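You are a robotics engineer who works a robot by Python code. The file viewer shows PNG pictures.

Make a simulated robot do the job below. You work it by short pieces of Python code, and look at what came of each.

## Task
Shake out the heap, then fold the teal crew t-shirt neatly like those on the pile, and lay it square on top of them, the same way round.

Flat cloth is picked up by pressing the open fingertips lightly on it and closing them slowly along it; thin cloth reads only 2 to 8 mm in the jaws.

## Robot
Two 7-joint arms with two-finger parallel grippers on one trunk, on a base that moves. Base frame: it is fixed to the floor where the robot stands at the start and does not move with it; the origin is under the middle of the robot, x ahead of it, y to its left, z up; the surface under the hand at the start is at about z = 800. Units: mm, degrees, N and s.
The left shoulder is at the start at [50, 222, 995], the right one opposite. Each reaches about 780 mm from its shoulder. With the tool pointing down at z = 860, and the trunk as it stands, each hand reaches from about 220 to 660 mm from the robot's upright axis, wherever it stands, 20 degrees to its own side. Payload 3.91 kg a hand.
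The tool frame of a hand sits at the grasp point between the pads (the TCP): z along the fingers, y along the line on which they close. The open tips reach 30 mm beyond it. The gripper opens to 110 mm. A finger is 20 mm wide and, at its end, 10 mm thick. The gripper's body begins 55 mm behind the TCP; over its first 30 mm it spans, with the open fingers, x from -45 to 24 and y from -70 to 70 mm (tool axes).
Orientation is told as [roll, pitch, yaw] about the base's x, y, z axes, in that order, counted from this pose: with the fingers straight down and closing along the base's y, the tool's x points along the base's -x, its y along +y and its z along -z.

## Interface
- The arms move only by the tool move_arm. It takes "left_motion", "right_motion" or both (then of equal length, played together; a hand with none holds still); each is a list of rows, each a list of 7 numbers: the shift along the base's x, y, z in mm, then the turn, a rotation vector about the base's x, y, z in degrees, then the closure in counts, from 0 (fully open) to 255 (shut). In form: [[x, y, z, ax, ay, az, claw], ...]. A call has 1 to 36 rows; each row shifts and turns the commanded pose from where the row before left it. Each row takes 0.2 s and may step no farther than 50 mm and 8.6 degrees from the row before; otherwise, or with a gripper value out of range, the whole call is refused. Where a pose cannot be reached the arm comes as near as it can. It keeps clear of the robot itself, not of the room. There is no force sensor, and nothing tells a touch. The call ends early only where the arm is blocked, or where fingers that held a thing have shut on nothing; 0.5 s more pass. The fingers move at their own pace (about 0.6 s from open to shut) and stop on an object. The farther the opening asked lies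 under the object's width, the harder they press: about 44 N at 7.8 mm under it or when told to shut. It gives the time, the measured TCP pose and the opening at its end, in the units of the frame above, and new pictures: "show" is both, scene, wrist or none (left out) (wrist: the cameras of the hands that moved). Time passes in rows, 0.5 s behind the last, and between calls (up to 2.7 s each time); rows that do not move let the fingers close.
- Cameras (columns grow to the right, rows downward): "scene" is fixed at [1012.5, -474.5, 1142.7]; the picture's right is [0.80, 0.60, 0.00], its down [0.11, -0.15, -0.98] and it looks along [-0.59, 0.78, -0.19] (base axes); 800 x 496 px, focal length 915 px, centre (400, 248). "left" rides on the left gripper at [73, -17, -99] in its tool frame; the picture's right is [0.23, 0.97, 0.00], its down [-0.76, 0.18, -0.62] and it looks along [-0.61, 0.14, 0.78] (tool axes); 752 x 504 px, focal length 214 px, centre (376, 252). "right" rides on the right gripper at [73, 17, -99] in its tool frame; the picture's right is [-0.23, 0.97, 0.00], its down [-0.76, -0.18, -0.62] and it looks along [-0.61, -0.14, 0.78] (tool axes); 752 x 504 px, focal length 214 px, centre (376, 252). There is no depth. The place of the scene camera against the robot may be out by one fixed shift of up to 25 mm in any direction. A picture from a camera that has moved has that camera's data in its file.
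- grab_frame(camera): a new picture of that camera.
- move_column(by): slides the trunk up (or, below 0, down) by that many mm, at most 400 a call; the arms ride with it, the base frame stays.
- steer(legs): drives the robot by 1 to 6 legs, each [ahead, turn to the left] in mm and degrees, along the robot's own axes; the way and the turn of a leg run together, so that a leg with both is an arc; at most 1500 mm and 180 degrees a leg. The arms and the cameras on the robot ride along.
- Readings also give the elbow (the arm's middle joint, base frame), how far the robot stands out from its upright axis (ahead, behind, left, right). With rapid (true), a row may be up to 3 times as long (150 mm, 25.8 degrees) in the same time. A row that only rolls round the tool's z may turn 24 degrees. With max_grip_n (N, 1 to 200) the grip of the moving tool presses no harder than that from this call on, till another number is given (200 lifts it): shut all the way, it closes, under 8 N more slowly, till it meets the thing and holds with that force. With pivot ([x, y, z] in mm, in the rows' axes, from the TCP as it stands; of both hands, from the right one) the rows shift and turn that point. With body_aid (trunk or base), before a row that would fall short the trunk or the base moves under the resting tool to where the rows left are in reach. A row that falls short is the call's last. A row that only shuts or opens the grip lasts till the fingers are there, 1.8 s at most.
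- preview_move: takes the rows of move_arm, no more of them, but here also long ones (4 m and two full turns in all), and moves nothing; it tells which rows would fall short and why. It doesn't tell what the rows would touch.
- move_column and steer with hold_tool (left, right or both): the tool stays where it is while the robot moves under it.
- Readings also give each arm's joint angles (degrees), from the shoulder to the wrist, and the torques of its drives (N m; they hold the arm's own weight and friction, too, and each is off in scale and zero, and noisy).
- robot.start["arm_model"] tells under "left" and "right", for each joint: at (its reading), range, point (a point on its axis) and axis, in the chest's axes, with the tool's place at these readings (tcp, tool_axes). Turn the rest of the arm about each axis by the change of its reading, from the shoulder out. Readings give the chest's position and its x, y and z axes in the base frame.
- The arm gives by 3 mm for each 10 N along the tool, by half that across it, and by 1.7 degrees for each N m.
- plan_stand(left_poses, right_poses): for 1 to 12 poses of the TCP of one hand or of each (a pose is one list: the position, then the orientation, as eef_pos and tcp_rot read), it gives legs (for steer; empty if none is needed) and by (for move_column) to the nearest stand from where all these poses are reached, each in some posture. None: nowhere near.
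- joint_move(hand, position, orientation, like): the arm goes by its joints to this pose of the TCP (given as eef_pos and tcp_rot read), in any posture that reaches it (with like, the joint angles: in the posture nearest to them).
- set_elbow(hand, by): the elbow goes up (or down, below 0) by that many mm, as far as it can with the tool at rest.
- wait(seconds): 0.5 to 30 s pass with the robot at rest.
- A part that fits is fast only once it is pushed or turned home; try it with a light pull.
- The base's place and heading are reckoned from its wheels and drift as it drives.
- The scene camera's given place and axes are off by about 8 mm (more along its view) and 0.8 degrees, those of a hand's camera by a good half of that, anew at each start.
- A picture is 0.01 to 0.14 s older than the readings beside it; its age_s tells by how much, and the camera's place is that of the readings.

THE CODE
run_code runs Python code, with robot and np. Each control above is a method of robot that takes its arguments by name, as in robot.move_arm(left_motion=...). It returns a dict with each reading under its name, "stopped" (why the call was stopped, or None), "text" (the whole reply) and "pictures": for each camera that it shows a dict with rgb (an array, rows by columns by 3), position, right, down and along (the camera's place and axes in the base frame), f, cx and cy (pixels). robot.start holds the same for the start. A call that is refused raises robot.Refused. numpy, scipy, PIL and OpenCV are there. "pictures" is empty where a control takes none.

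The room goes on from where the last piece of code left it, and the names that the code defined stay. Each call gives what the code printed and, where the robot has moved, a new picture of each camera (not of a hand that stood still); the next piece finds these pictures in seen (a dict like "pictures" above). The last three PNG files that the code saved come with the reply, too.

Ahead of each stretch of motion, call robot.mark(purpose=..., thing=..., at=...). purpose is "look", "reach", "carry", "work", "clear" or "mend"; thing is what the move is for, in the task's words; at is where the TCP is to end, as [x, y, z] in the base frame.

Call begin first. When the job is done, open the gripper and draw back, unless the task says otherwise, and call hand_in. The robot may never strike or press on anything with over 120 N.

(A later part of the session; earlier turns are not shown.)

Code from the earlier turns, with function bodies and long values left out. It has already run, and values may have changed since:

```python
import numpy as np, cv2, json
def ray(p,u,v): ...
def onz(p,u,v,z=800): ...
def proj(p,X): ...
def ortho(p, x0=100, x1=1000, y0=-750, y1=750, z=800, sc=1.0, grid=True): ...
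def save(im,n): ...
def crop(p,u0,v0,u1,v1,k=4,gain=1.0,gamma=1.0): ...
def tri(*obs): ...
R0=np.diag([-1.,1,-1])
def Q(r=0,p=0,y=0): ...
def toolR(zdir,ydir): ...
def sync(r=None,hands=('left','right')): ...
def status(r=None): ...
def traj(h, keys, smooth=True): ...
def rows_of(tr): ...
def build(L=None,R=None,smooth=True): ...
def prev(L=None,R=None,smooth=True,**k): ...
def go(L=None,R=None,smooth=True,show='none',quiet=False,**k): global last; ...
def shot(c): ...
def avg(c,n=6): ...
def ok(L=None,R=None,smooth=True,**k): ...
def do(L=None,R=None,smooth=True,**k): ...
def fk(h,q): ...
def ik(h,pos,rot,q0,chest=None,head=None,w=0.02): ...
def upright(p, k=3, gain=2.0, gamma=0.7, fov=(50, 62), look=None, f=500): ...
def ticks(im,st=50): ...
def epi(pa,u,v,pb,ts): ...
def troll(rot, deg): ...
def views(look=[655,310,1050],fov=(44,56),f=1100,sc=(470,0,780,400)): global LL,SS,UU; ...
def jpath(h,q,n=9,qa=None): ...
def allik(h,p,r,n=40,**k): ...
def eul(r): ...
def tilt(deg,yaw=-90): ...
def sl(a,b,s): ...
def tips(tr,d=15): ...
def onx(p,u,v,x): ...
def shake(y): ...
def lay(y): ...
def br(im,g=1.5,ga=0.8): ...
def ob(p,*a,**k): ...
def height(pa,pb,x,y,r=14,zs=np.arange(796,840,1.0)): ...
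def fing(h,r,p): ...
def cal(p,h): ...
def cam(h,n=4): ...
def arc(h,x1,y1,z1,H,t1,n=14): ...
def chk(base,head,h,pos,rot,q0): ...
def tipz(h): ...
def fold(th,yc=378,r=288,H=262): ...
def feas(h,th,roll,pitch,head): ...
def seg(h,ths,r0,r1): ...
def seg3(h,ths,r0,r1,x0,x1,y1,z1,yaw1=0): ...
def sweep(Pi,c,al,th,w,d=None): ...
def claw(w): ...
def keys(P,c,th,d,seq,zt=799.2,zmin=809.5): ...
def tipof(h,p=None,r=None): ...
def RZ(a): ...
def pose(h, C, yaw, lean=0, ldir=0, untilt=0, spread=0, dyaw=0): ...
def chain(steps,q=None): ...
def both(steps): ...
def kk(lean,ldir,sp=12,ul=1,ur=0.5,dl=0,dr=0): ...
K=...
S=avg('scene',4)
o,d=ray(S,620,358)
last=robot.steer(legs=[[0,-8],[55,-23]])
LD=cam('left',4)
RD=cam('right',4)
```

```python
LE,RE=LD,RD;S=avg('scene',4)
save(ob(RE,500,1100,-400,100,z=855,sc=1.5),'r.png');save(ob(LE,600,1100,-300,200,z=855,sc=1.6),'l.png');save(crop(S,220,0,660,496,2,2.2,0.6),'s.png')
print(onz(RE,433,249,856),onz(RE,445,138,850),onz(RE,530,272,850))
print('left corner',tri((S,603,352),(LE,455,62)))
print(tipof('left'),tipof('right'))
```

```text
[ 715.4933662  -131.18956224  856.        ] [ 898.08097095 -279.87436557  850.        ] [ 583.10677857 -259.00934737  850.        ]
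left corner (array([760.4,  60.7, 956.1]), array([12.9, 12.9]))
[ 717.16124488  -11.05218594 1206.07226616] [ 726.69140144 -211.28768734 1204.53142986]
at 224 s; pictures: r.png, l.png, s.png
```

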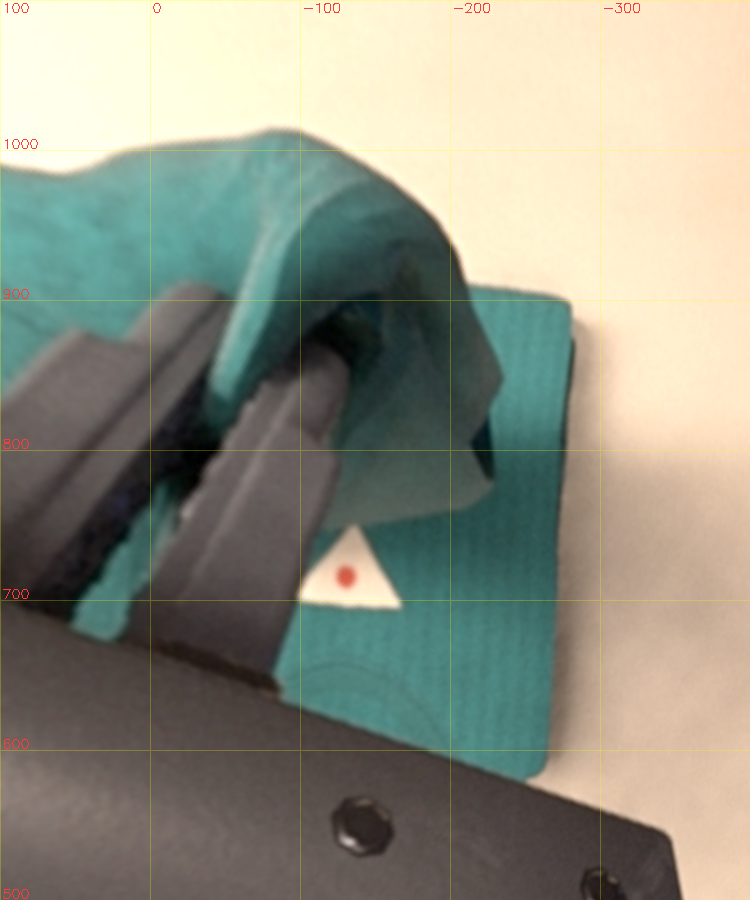

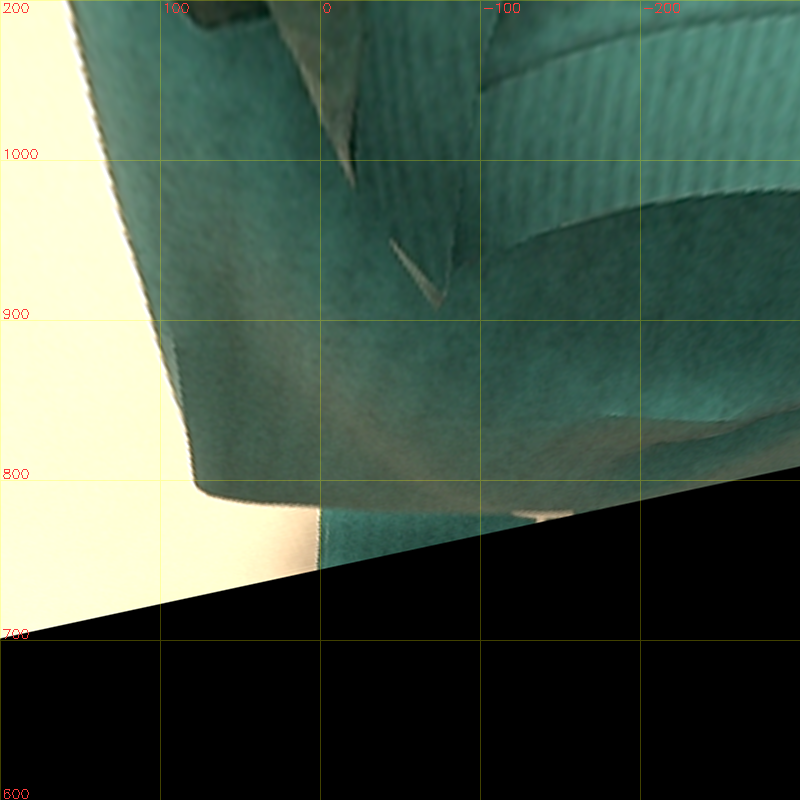

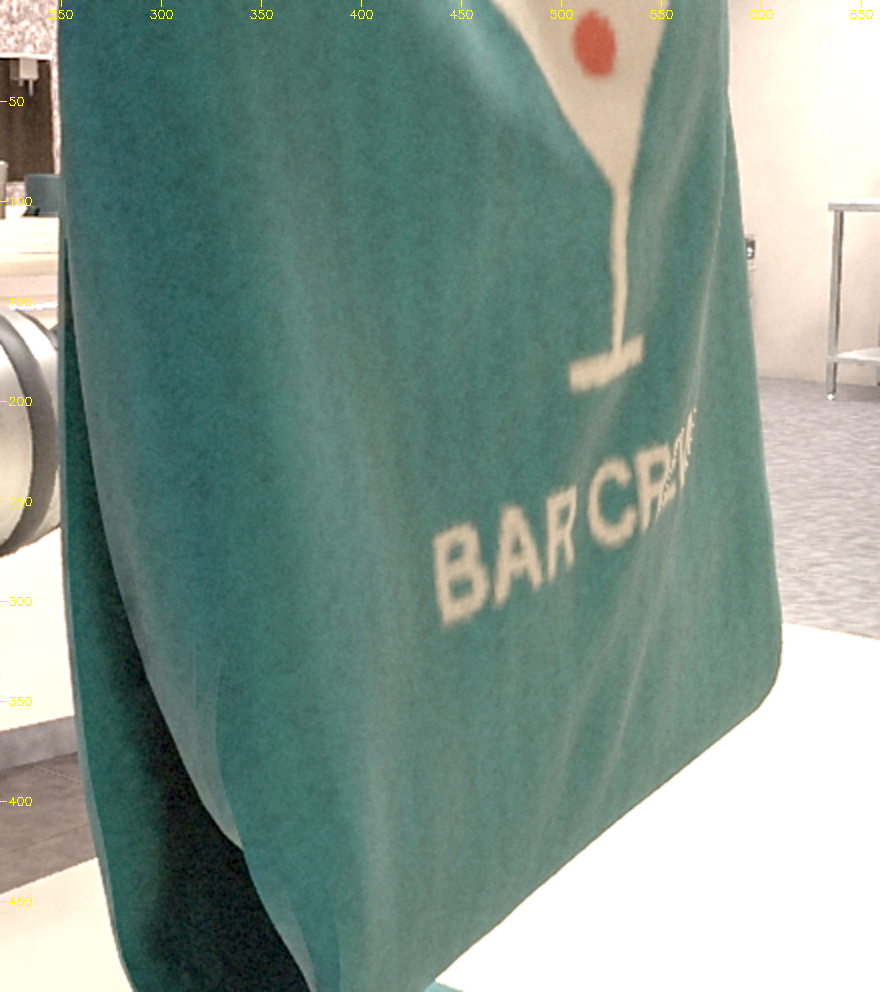

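```python
def pose2(h,tip,yaw,**k):
    p,r=pose(h,(0,0,0),yaw,**k);return np.array(tip,float)-r.as_matrix()@R0@np.array([0,0,30.]),r
def tips(mid,lyaw,dz=0,dx=0,w=200):
    a=RZ(lyaw).apply([1,0,0]);l=RZ(lyaw).apply([0,1,0]);m=np.array(mid,float)
    return m+l*w/2-a*dx/2+[0,0,dz/2],m-l*w/2+a*dx/2-[0,0,dz/2]
def both2(steps):
    L=[];R=[]
    for n,tp,yaw,(kl,kr) in steps:
        p,r=pose2('left',tp[0],yaw,**kl);L.append((n,p,r,None))
        p,r=pose2('right',tp[1],yaw,**kr);R.append((n,p,r,None))
    return dict(L=L,R=R)
tp=tips((855,-141,1138),-4,15)
K=both2([(12,tp,-92.7,kk(37,-3.4))])
for h,k in(('left','L'),('right','R')): print(ik(h,K[k][0][1],K[k][0][2],last[h+'_joint angles']))
print(ok(**K),tp)
```

```text
(array([127.,  -7., -93.,  31.,  93., -88.,  39.]), 0.0, array([ 545.,  140., 1183.]))
(array([ 139.,   35., -113.,   78.,  -80.,   67.,   70.]), 0.0, array([ 459., -400., 1192.]))
True (array([ 861.97564737,  -41.24359497, 1145.5       ]), array([ 848.02435263, -240.75640503, 1130.5       ]))
at 227 s; pictures: scene
```

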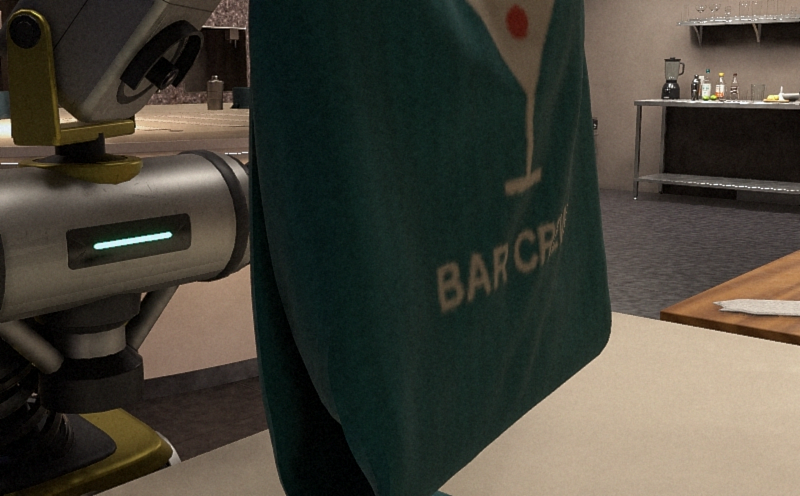

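```python
robot.mark(purpose='carry',thing='folded t-shirt',at=[627,-126,895])
do(**K)
LE=cam('left',4);RE=cam('right',4)
save(ob(RE,600,1100,-400,100,z=855,sc=1.6),'r.png');save(ob(LE,600,1100,-300,200,z=855,sc=1.6),'l.png')
```

```text
t 230.6 stopped None base [250.8, -10.8, -2.9] chest [253.7, -11.5, 1006.0] out [620.0, 290.0, 290.0, 450.0]
  left [843.3, -39.9, 1169.9] [-0.6, -37.2, -2.5] w 6.5 cmd [ 844.   -40.2 1169.5] q [126.5, -6.5, -89.8, 32.6, 89.7, -89.3, 39.4] elb [547.0, 143.0, 1181.0]
  right [826.0, -241.0, 1151.5] [-30.8, 37.5, 138.3] w 6.1 cmd [ 826.2 -241.7 1151. ] q [137.6, 35.3, -110.9, 77.7, -81.7, 67.5, 70.2] elb [461.0, -401.0, 1189.0]
at 231 s; pictures: scene, right, left, r.png, l.png
```

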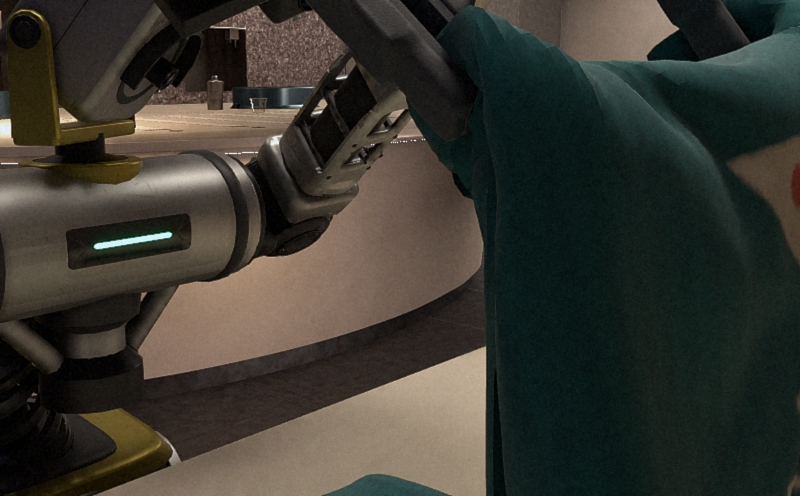

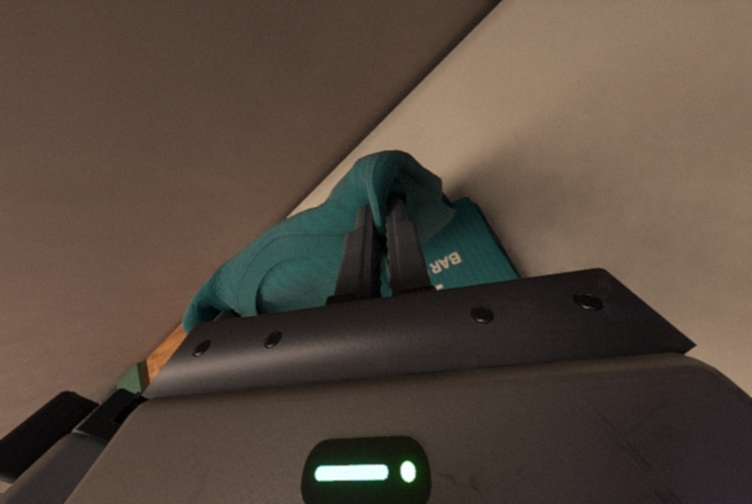

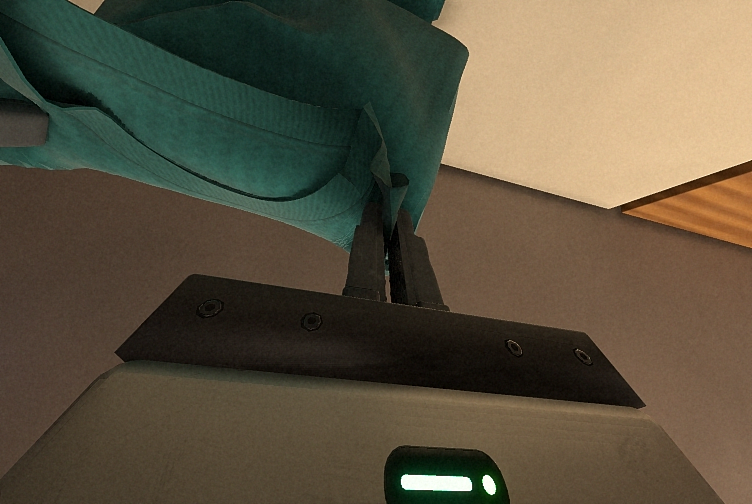

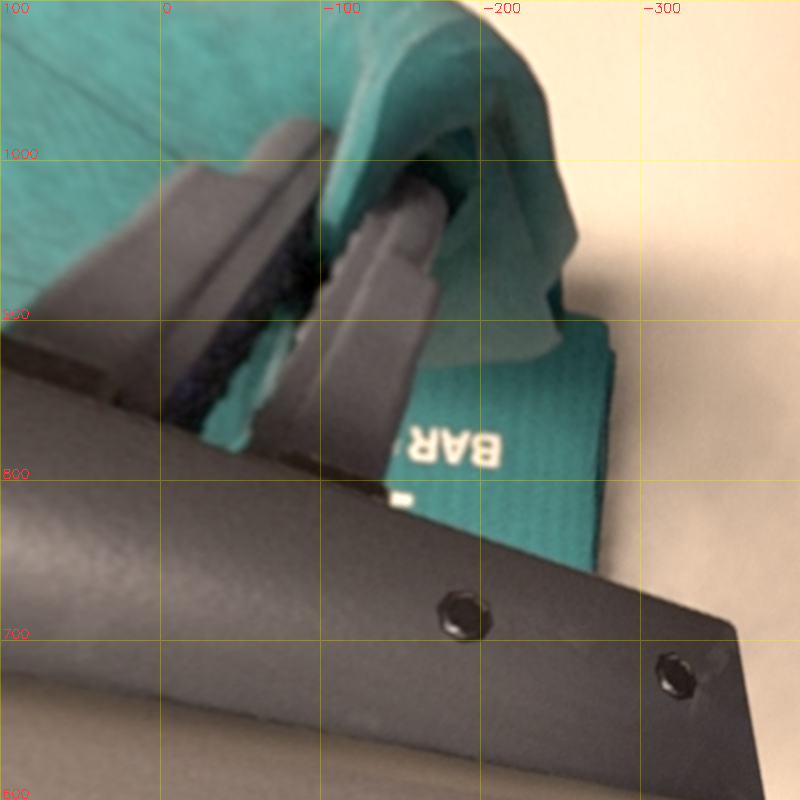

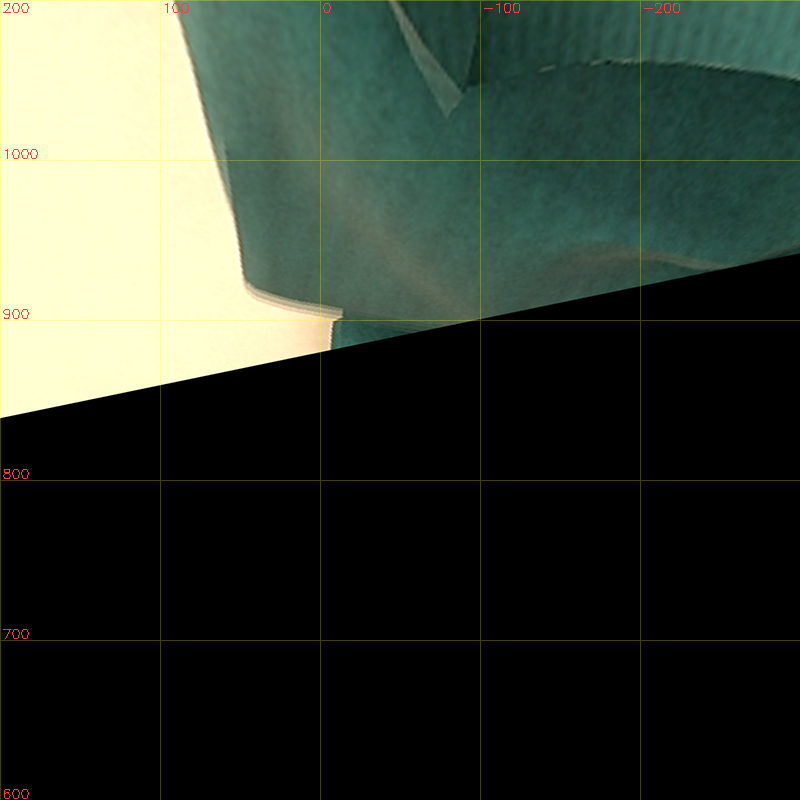

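```python
K=both2([(7,tips((852,-158,1130),-5.6,0),-93.5,kk(37,-4.5))])
do(**K)
LE=cam('left',4);RE=cam('right',4)
save(ob(RE,700,1050,-350,-50,z=865,sc=2.4),'r.png');save(ob(LE,750,1050,-200,120,z=865,sc=2.4),'l.png')
```

```text
t 233.6 stopped None base [250.8, -10.8, -2.9] chest [253.7, -11.5, 1005.8] out [620.0, 290.0, 290.0, 460.0]
  left [843.4, -57.1, 1154.0] [-0.7, -37.0, -3.2] w 6.5 cmd [ 843.8  -57.1 1154. ] q [125.9, -7.9, -92.5, 33.3, 92.0, -87.2, 41.0] elb [548.0, 136.0, 1176.0]
  right [820.5, -257.5, 1150.8] [-30.7, 37.5, 137.5] w 6.1 cmd [ 820.4 -258.1 1150.5] q [139.1, 37.4, -112.6, 79.1, -81.1, 67.3, 69.7] elb [452.0, -410.0, 1188.0]
at 234 s; pictures: scene, right, left, r.png, l.png
```

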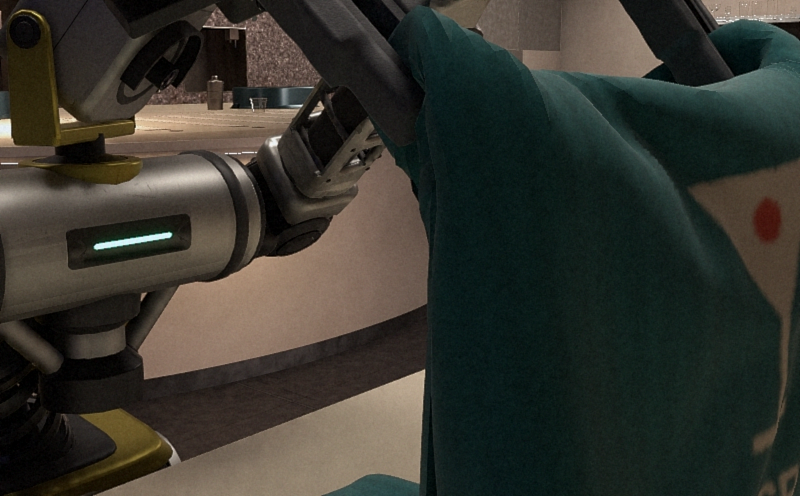

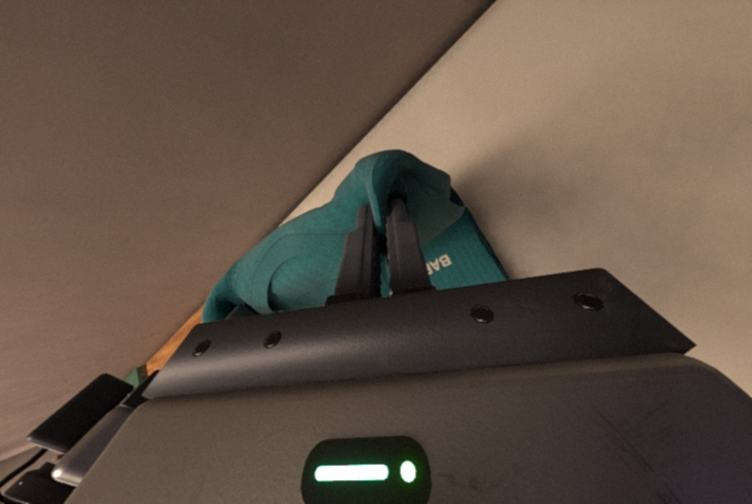

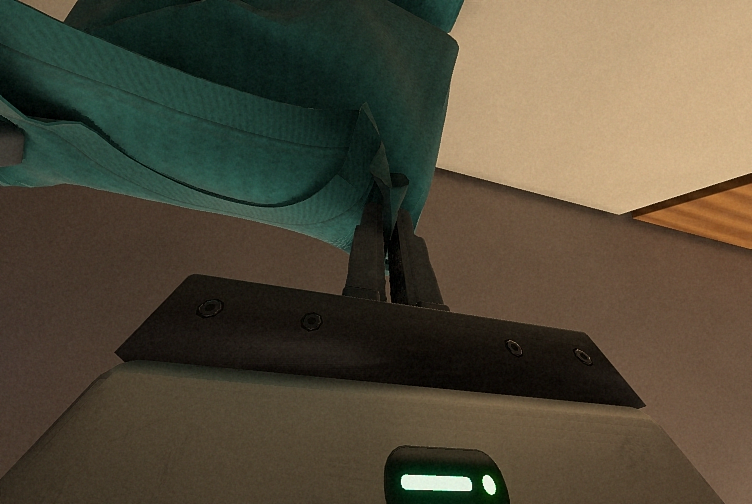

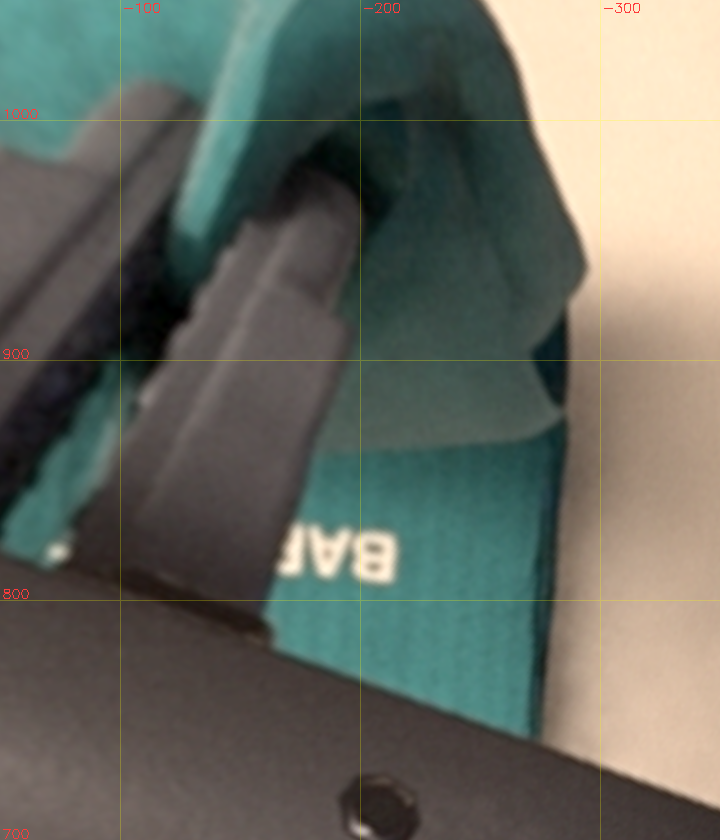

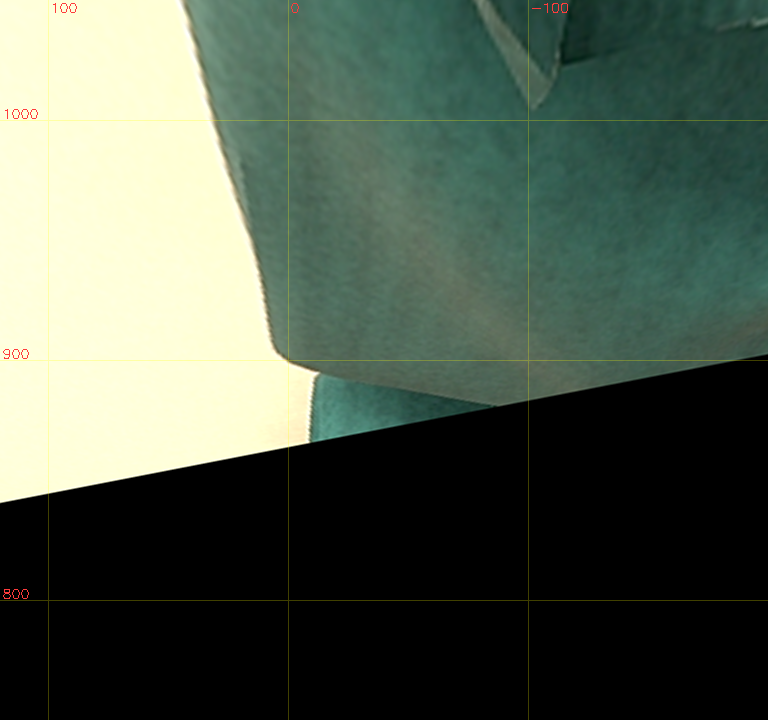

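```python
LE=cam('left',2);RE=cam('right',2)
save(ob(RE,700,1050,-350,-50,z=870,sc=2),'r.png');save(ob(LE,750,1050,-200,120,z=880,sc=2),'l.png')
steps=[(3,tips((846,-157,1098),-5.6),-93.5,kk(35,-4.5)),(4,tips((803,-151,1052),-5.6),-93.5,kk(28,-4.5)),(4,tips((742,-144,998),-5.6),-93.5,kk(18,-4.5,ul=.8,ur=.4))]
K=both2(steps);print(ok(**K))
```

```text
True
at 234 s; pictures: scene, r.png, l.png
```

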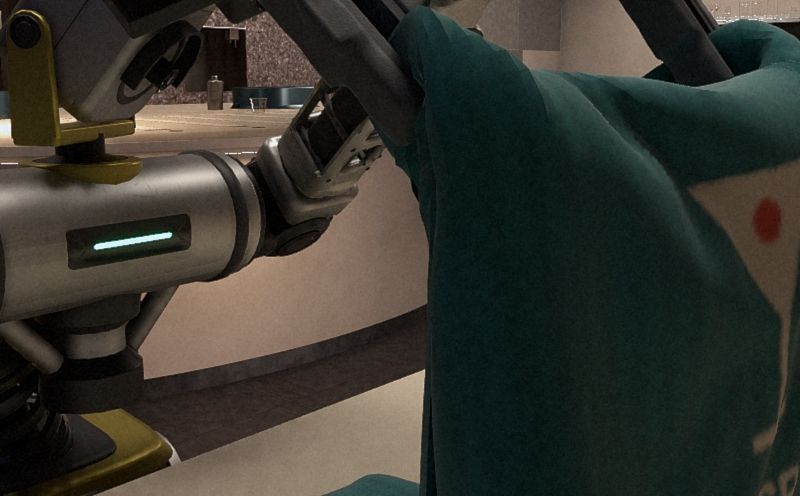

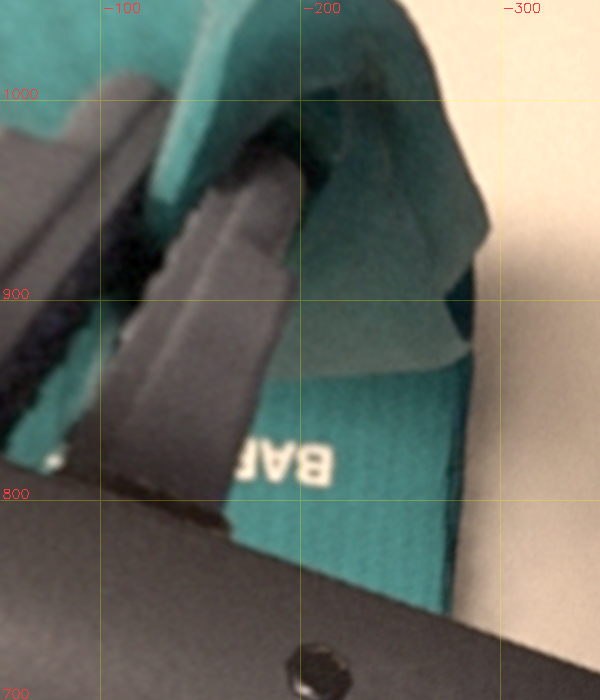

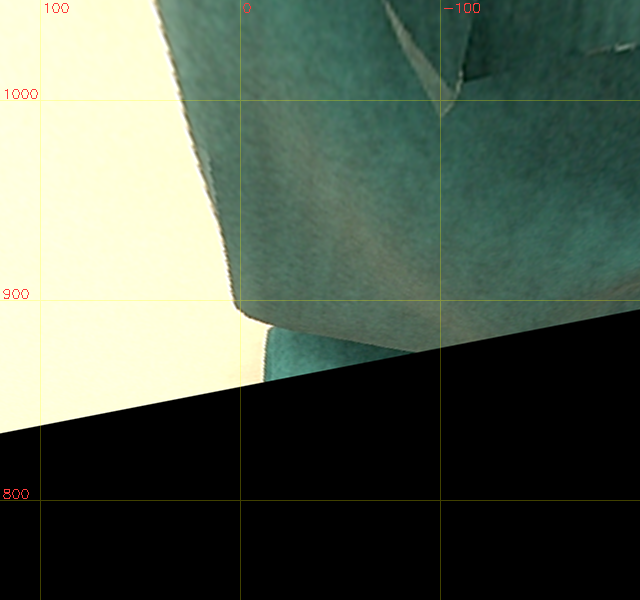

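```python
steps=[(3,tips((855,-158,1100),-5.6),-93.5,kk(36,-4.5)),(4,tips((812,-152,1052),-5.6),-93.5,kk(29,-4.5)),(4,tips((748,-145,996),-5.6),-93.5,kk(18,-4.5,ul=.8,ur=.4))]
do(**both2(steps))
LF=cam('left',3);RF=cam('right',3);S=avg('scene',3)
save(ob(RF,650,1050,-380,20,z=870,sc=2),'r.png');save(ob(LF,550,1050,-330,120,z=860,sc=1.8),'l.png')
```

```text
t 236.9 stopped None base [250.8, -10.8, -2.9] chest [253.7, -11.5, 1005.8] out [520.0, 290.0, 320.0, 510.0]
  left [748.1, -42.1, 1025.0] [-4.2, -18.3, -3.2] w 6.5 cmd [ 748.7  -42.7 1024.5] q [117.6, 11.4, -90.4, 76.7, 100.3, -89.6, 65.3] elb [578.0, 234.0, 1142.0]
  right [723.6, -245.4, 1022.3] [-20.2, 22.9, 143.2] w 5.3 cmd [ 723.3 -246.1 1022. ] q [139.1, 49.5, -116.8, 106.6, -78.3, 71.5, 83.3] elb [424.0, -458.0, 1156.0]
at 237 s; pictures: scene, right, left, r.png, l.png
```

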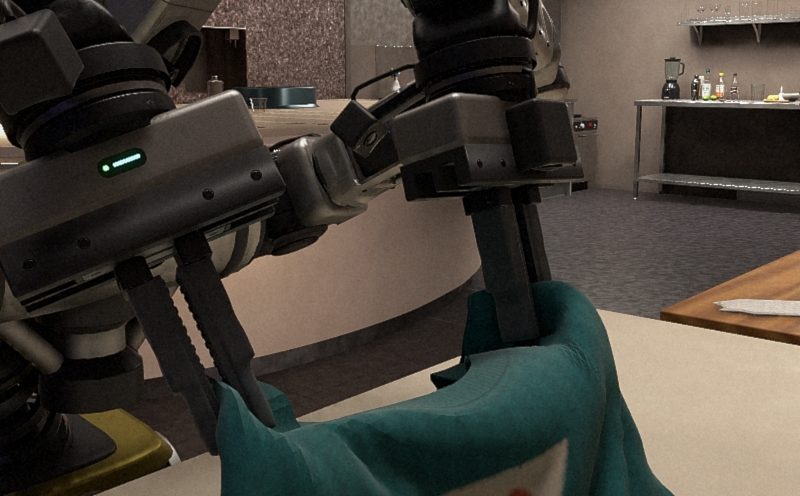

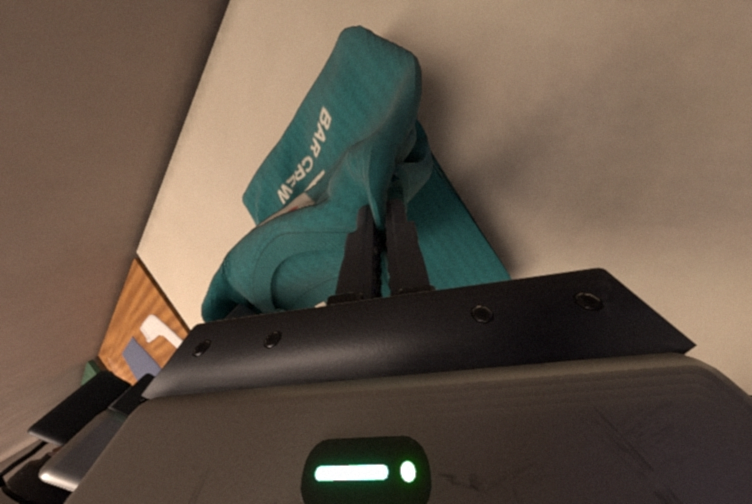

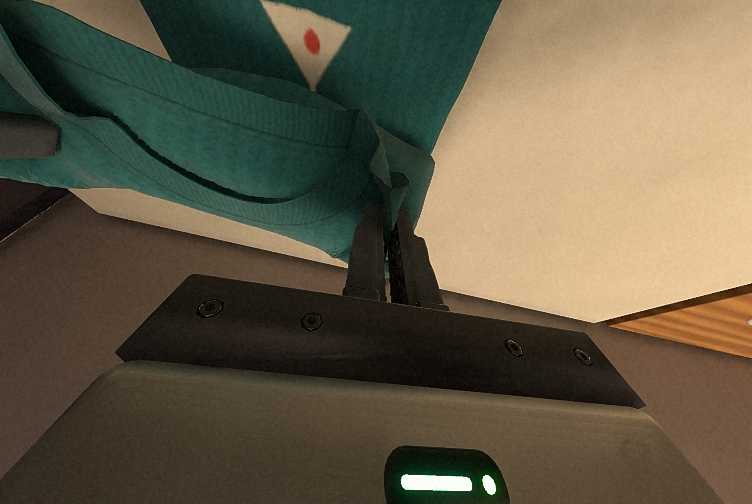

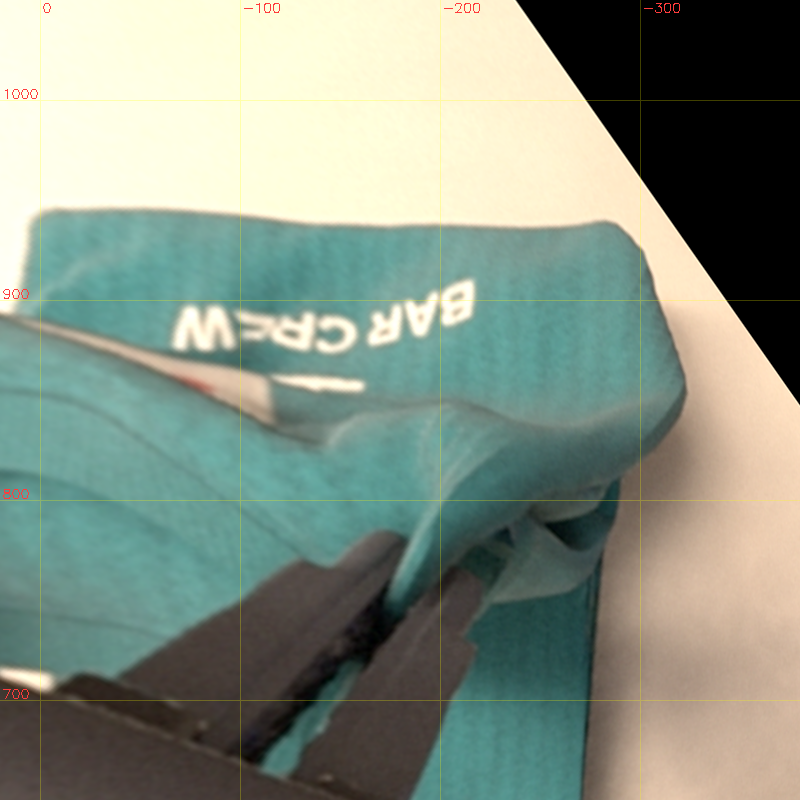

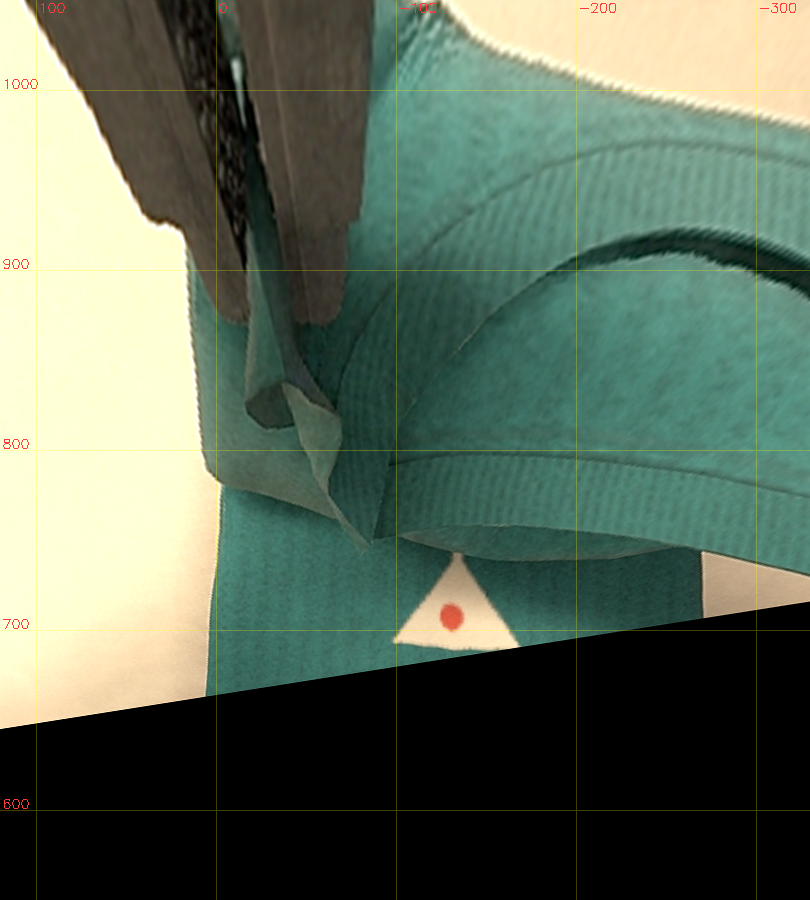

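```python
steps=[(4,tips((688,-138,955),-5.6),-93.5,kk(9,-4.5,ul=.6,ur=.3)),(4,tips((643,-132,915),-5.6),-93.5,kk(2,-4.5,ul=.3,ur=.1))]
do(**both2(steps))
LG=cam('left',3);RG=cam('right',3);S=avg('scene',3)
save(ob(RG,550,1000,-380,70,z=875,sc=1.8),'r.png');save(ob(LG,480,900,-330,120,z=860,sc=1.8),'l.png')
```

```text
t 239.5 stopped None base [250.8, -10.8, -2.9] chest [253.6, -11.5, 1006.3] out [440.0, 290.0, 380.0, 540.0]
  left [651.7, -24.4, 944.9] [-14.0, -2.2, -3.6] w 6.5 cmd [652.2 -25.2 944.1] q [108.2, 24.8, -88.1, 101.7, 109.1, -81.7, 77.1] elb [584.0, 301.0, 1094.0]
  right [623.1, -234.3, 943.3] [-16.7, 12.7, 144.9] w 5.3 cmd [ 623.  -234.8  943. ] q [139.6, 60.4, -120.0, 128.4, -77.2, 71.9, 94.0] elb [392.0, -492.0, 1123.0]
at 240 s; pictures: scene, right, left, r.png, l.png
```

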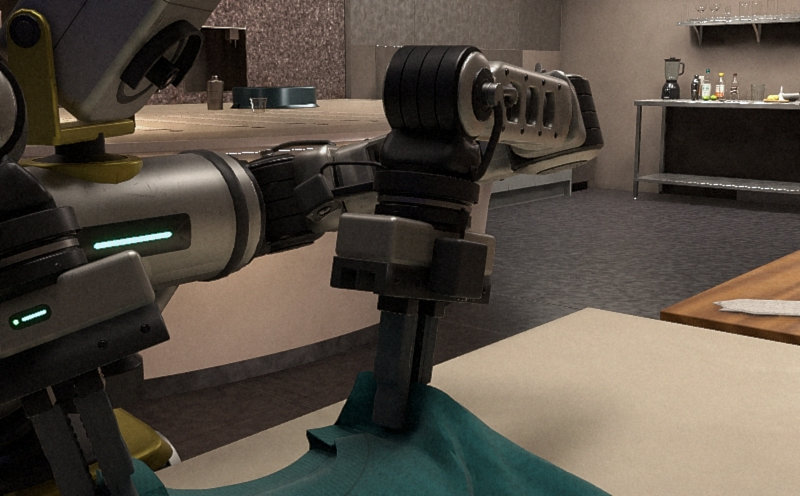

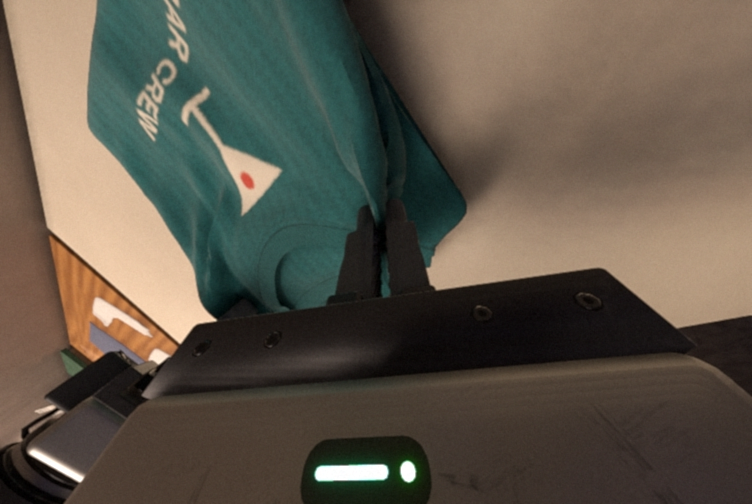

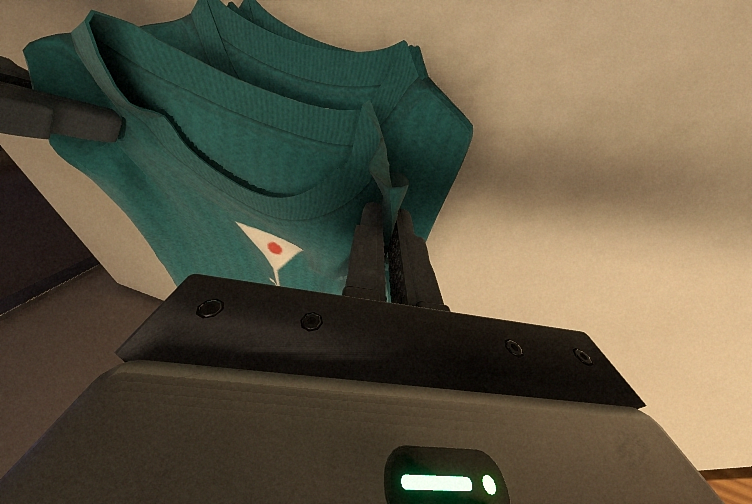

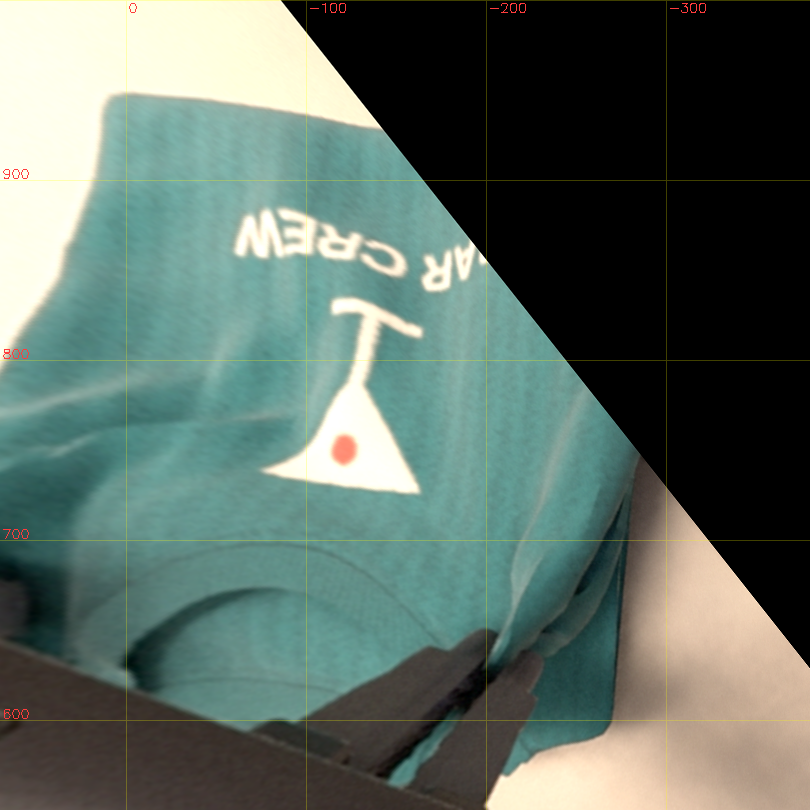

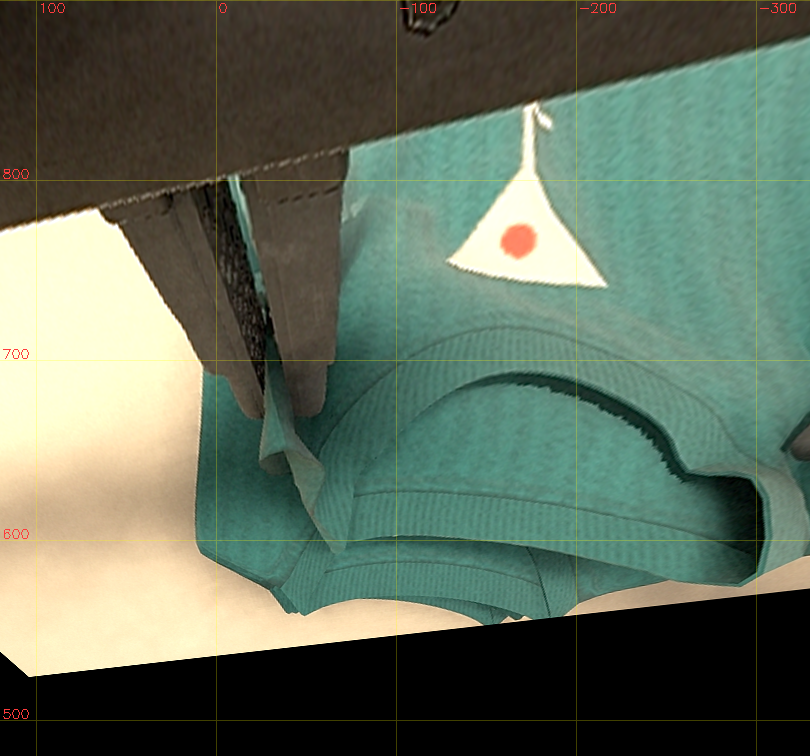

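```python
print('olive',tri((LG,275,247),(RG,247,181)))
print('glass corners',tri((LG,235,222),(RG,280,169)),tri((LG,303,248),(RG,242,215)))
save(crop(LG,0,0,500,300,2,1.8,0.7),'l.png');save(crop(RG,60,0,480,330,2.4,1.5,0.75),'r.png');save(crop(RF,220,0,480,330,3,1.5,0.75),'s.png')
print('far-left fold corner',tri((RG,88,124),(RF,243,200)))
for z in (860,870,880,890): print(z,onz(RG,88,124,z),onz(RG,97,0,z),onz(RF,243,200,z))
print('collar tip L',tri((LG,368,101),(S,309,432)))
print('pile',onz(LG,473,125,852),onz(RG,467,209,852),onz(LG,405,41,857),onz(LG,247,0,857))
```

```text
olive (array([ 735.1, -141. ,  893. ]), array([3.2, 3.2]))
glass corners (array([ 714.3, -179.6,  895.6]), array([3.1, 3.1])) (array([ 722.3, -106.6,  896. ]), array([3.5, 3.5]))
far-left fold corner (array([925.7, -17.6, 887.1]), array([0.5, 0.5]))
860 [973.90146116  29.78527196 860.        ] [ 953.10573385 -129.18393592  860.        ] [948.40800472  12.74832033 860.        ]
870 [956.21431872  12.60485796 870.        ] [ 936.52394061 -137.91470617  870.        ] [940.05771396   1.28232705 870.        ]
880 [938.52717628  -4.57555604 880.        ] [ 919.94214737 -146.64547642  880.        ] [931.70742321 -10.18366624 880.        ]
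890 [920.84003384 -21.75597004 890.        ] [ 903.36035414 -155.37624667  890.        ] [923.35713245 -21.64965953 890.        ]
collar tip L (array([597.1, -47.9, 902.5]), array([11.3, 11.3]))
pile [593.50837311  10.29822262 852.        ] [ 587.90900131 -263.64341482  852.        ] [558.13868819 -48.64665908 857.        ] [ 553.36610448 -156.93246267  857.        ]
at 240 s; pictures: l.png, r.png, s.png
```

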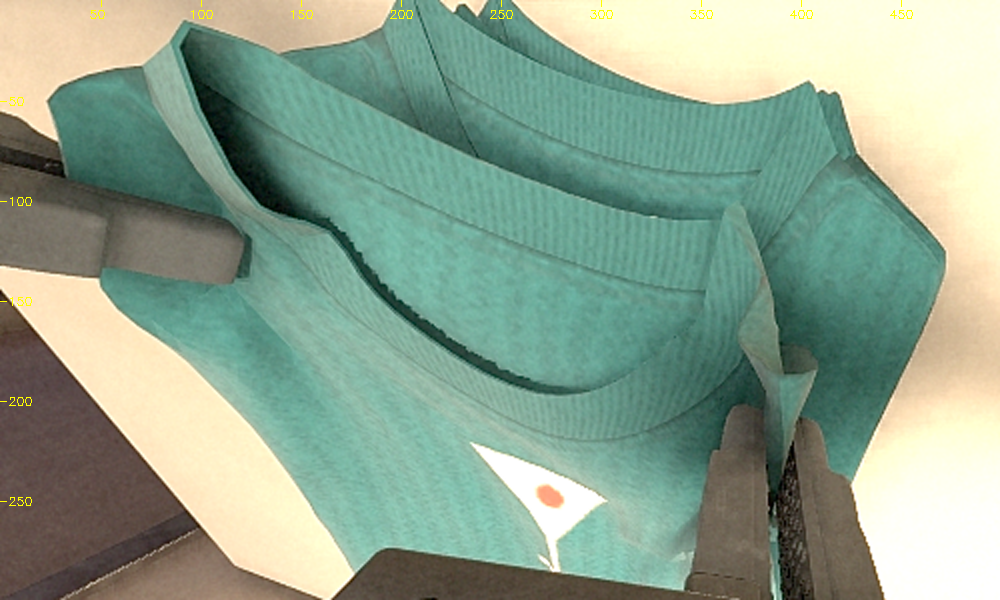

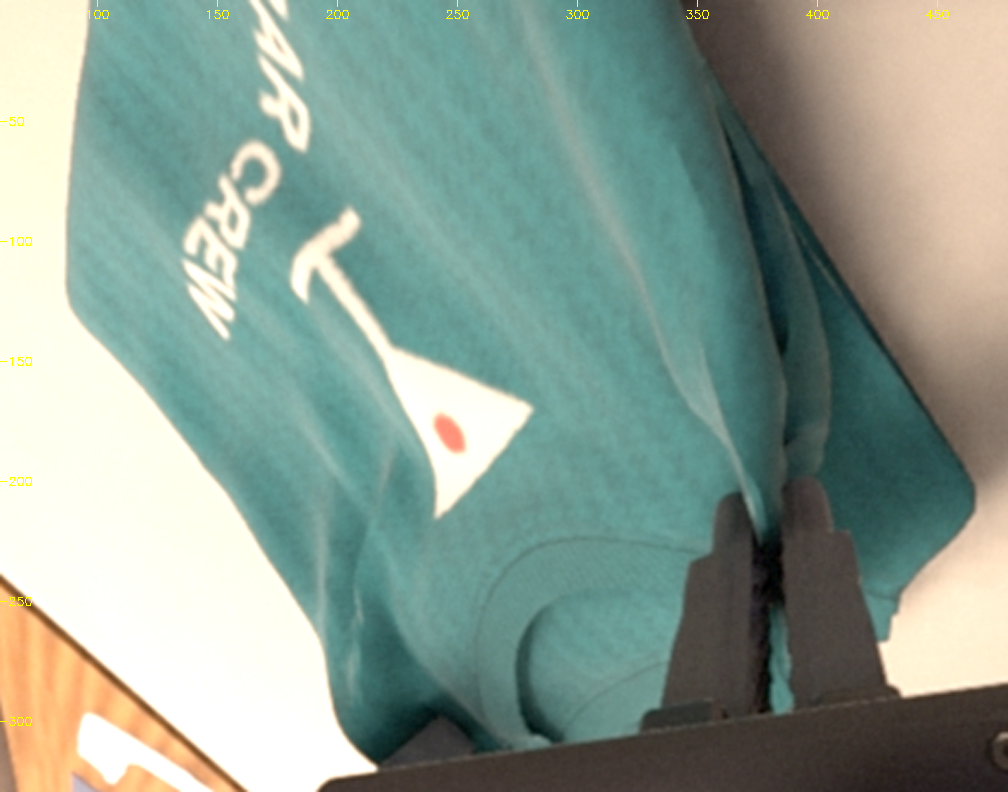

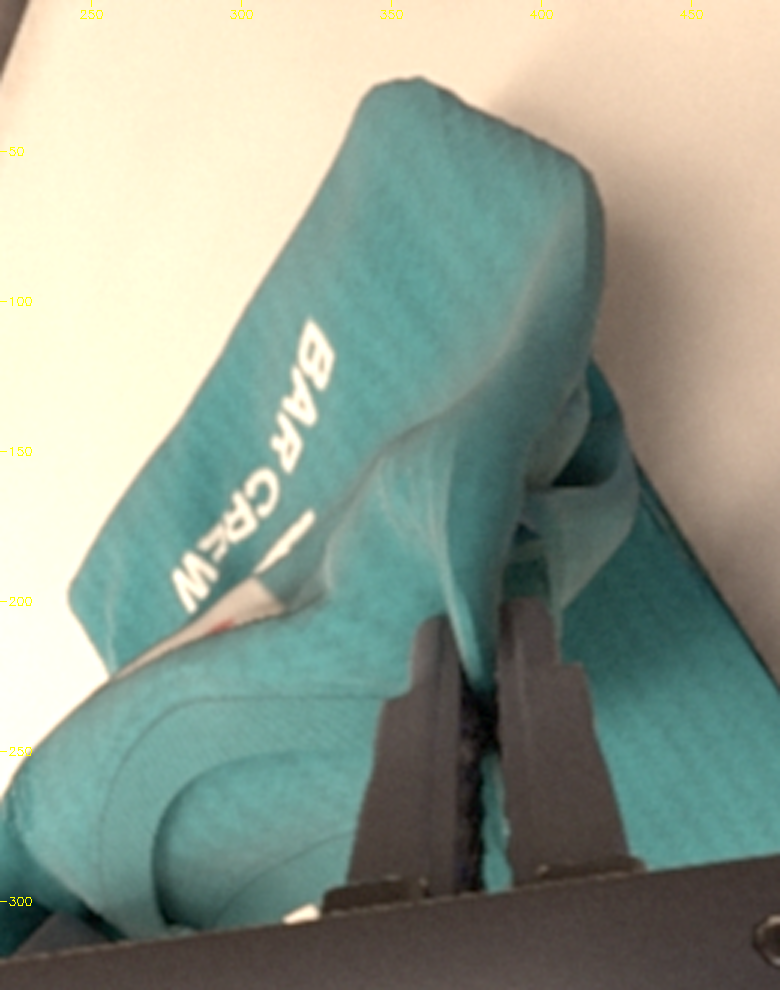

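```python
steps=[(3,tips((629,-129,893),-5.0,w=202),-93.0,kk(0,-4.5,ul=.2,ur=0)),(3,tips((625,-128,869),-4.8,w=202),-92.8,kk(0,-4.5,ul=.2,ur=0))]
do(**both2(steps))
LH=cam('left',3);RH=cam('right',3);S=avg('scene',3)
print(tipof('left'),tipof('right'))
print('left torques',last['left_joint torques'])
save(crop(LH,0,0,560,310,1.8,1.8,0.7),'l.png');save(crop(RH,40,0,520,330,2,1.5,0.75),'r.png')
```

```text
t 241.4 stopped None base [250.8, -10.8, -2.9] chest [253.5, -11.5, 1006.1] out [430.0, 290.0, 400.0, 550.0]
  left [634.3, -18.8, 899.0] [-15.9, 0.1, -2.9] w 6.5 cmd [633.9 -19.1 897.8] q [104.0, 28.0, -91.3, 108.5, 106.2, -75.4, 80.1] elb [584.0, 317.0, 1072.0]
  right [605.9, -231.7, 898.1] [-17.6, 12.7, 145.5] w 5.3 cmd [ 606.4 -232.5  897. ] q [136.4, 63.6, -124.3, 135.6, -85.8, 66.8, 98.5] elb [389.0, -500.0, 1105.0]
[633.45146218 -27.35422122 869.        ] [ 616.54853782 -228.64577878  869.        ]
left torques [11.1, 0.31, 6.08, -1.49, 0.14, 0.27, -0.1]
at 241 s; pictures: scene, right, left, l.png, r.png
```

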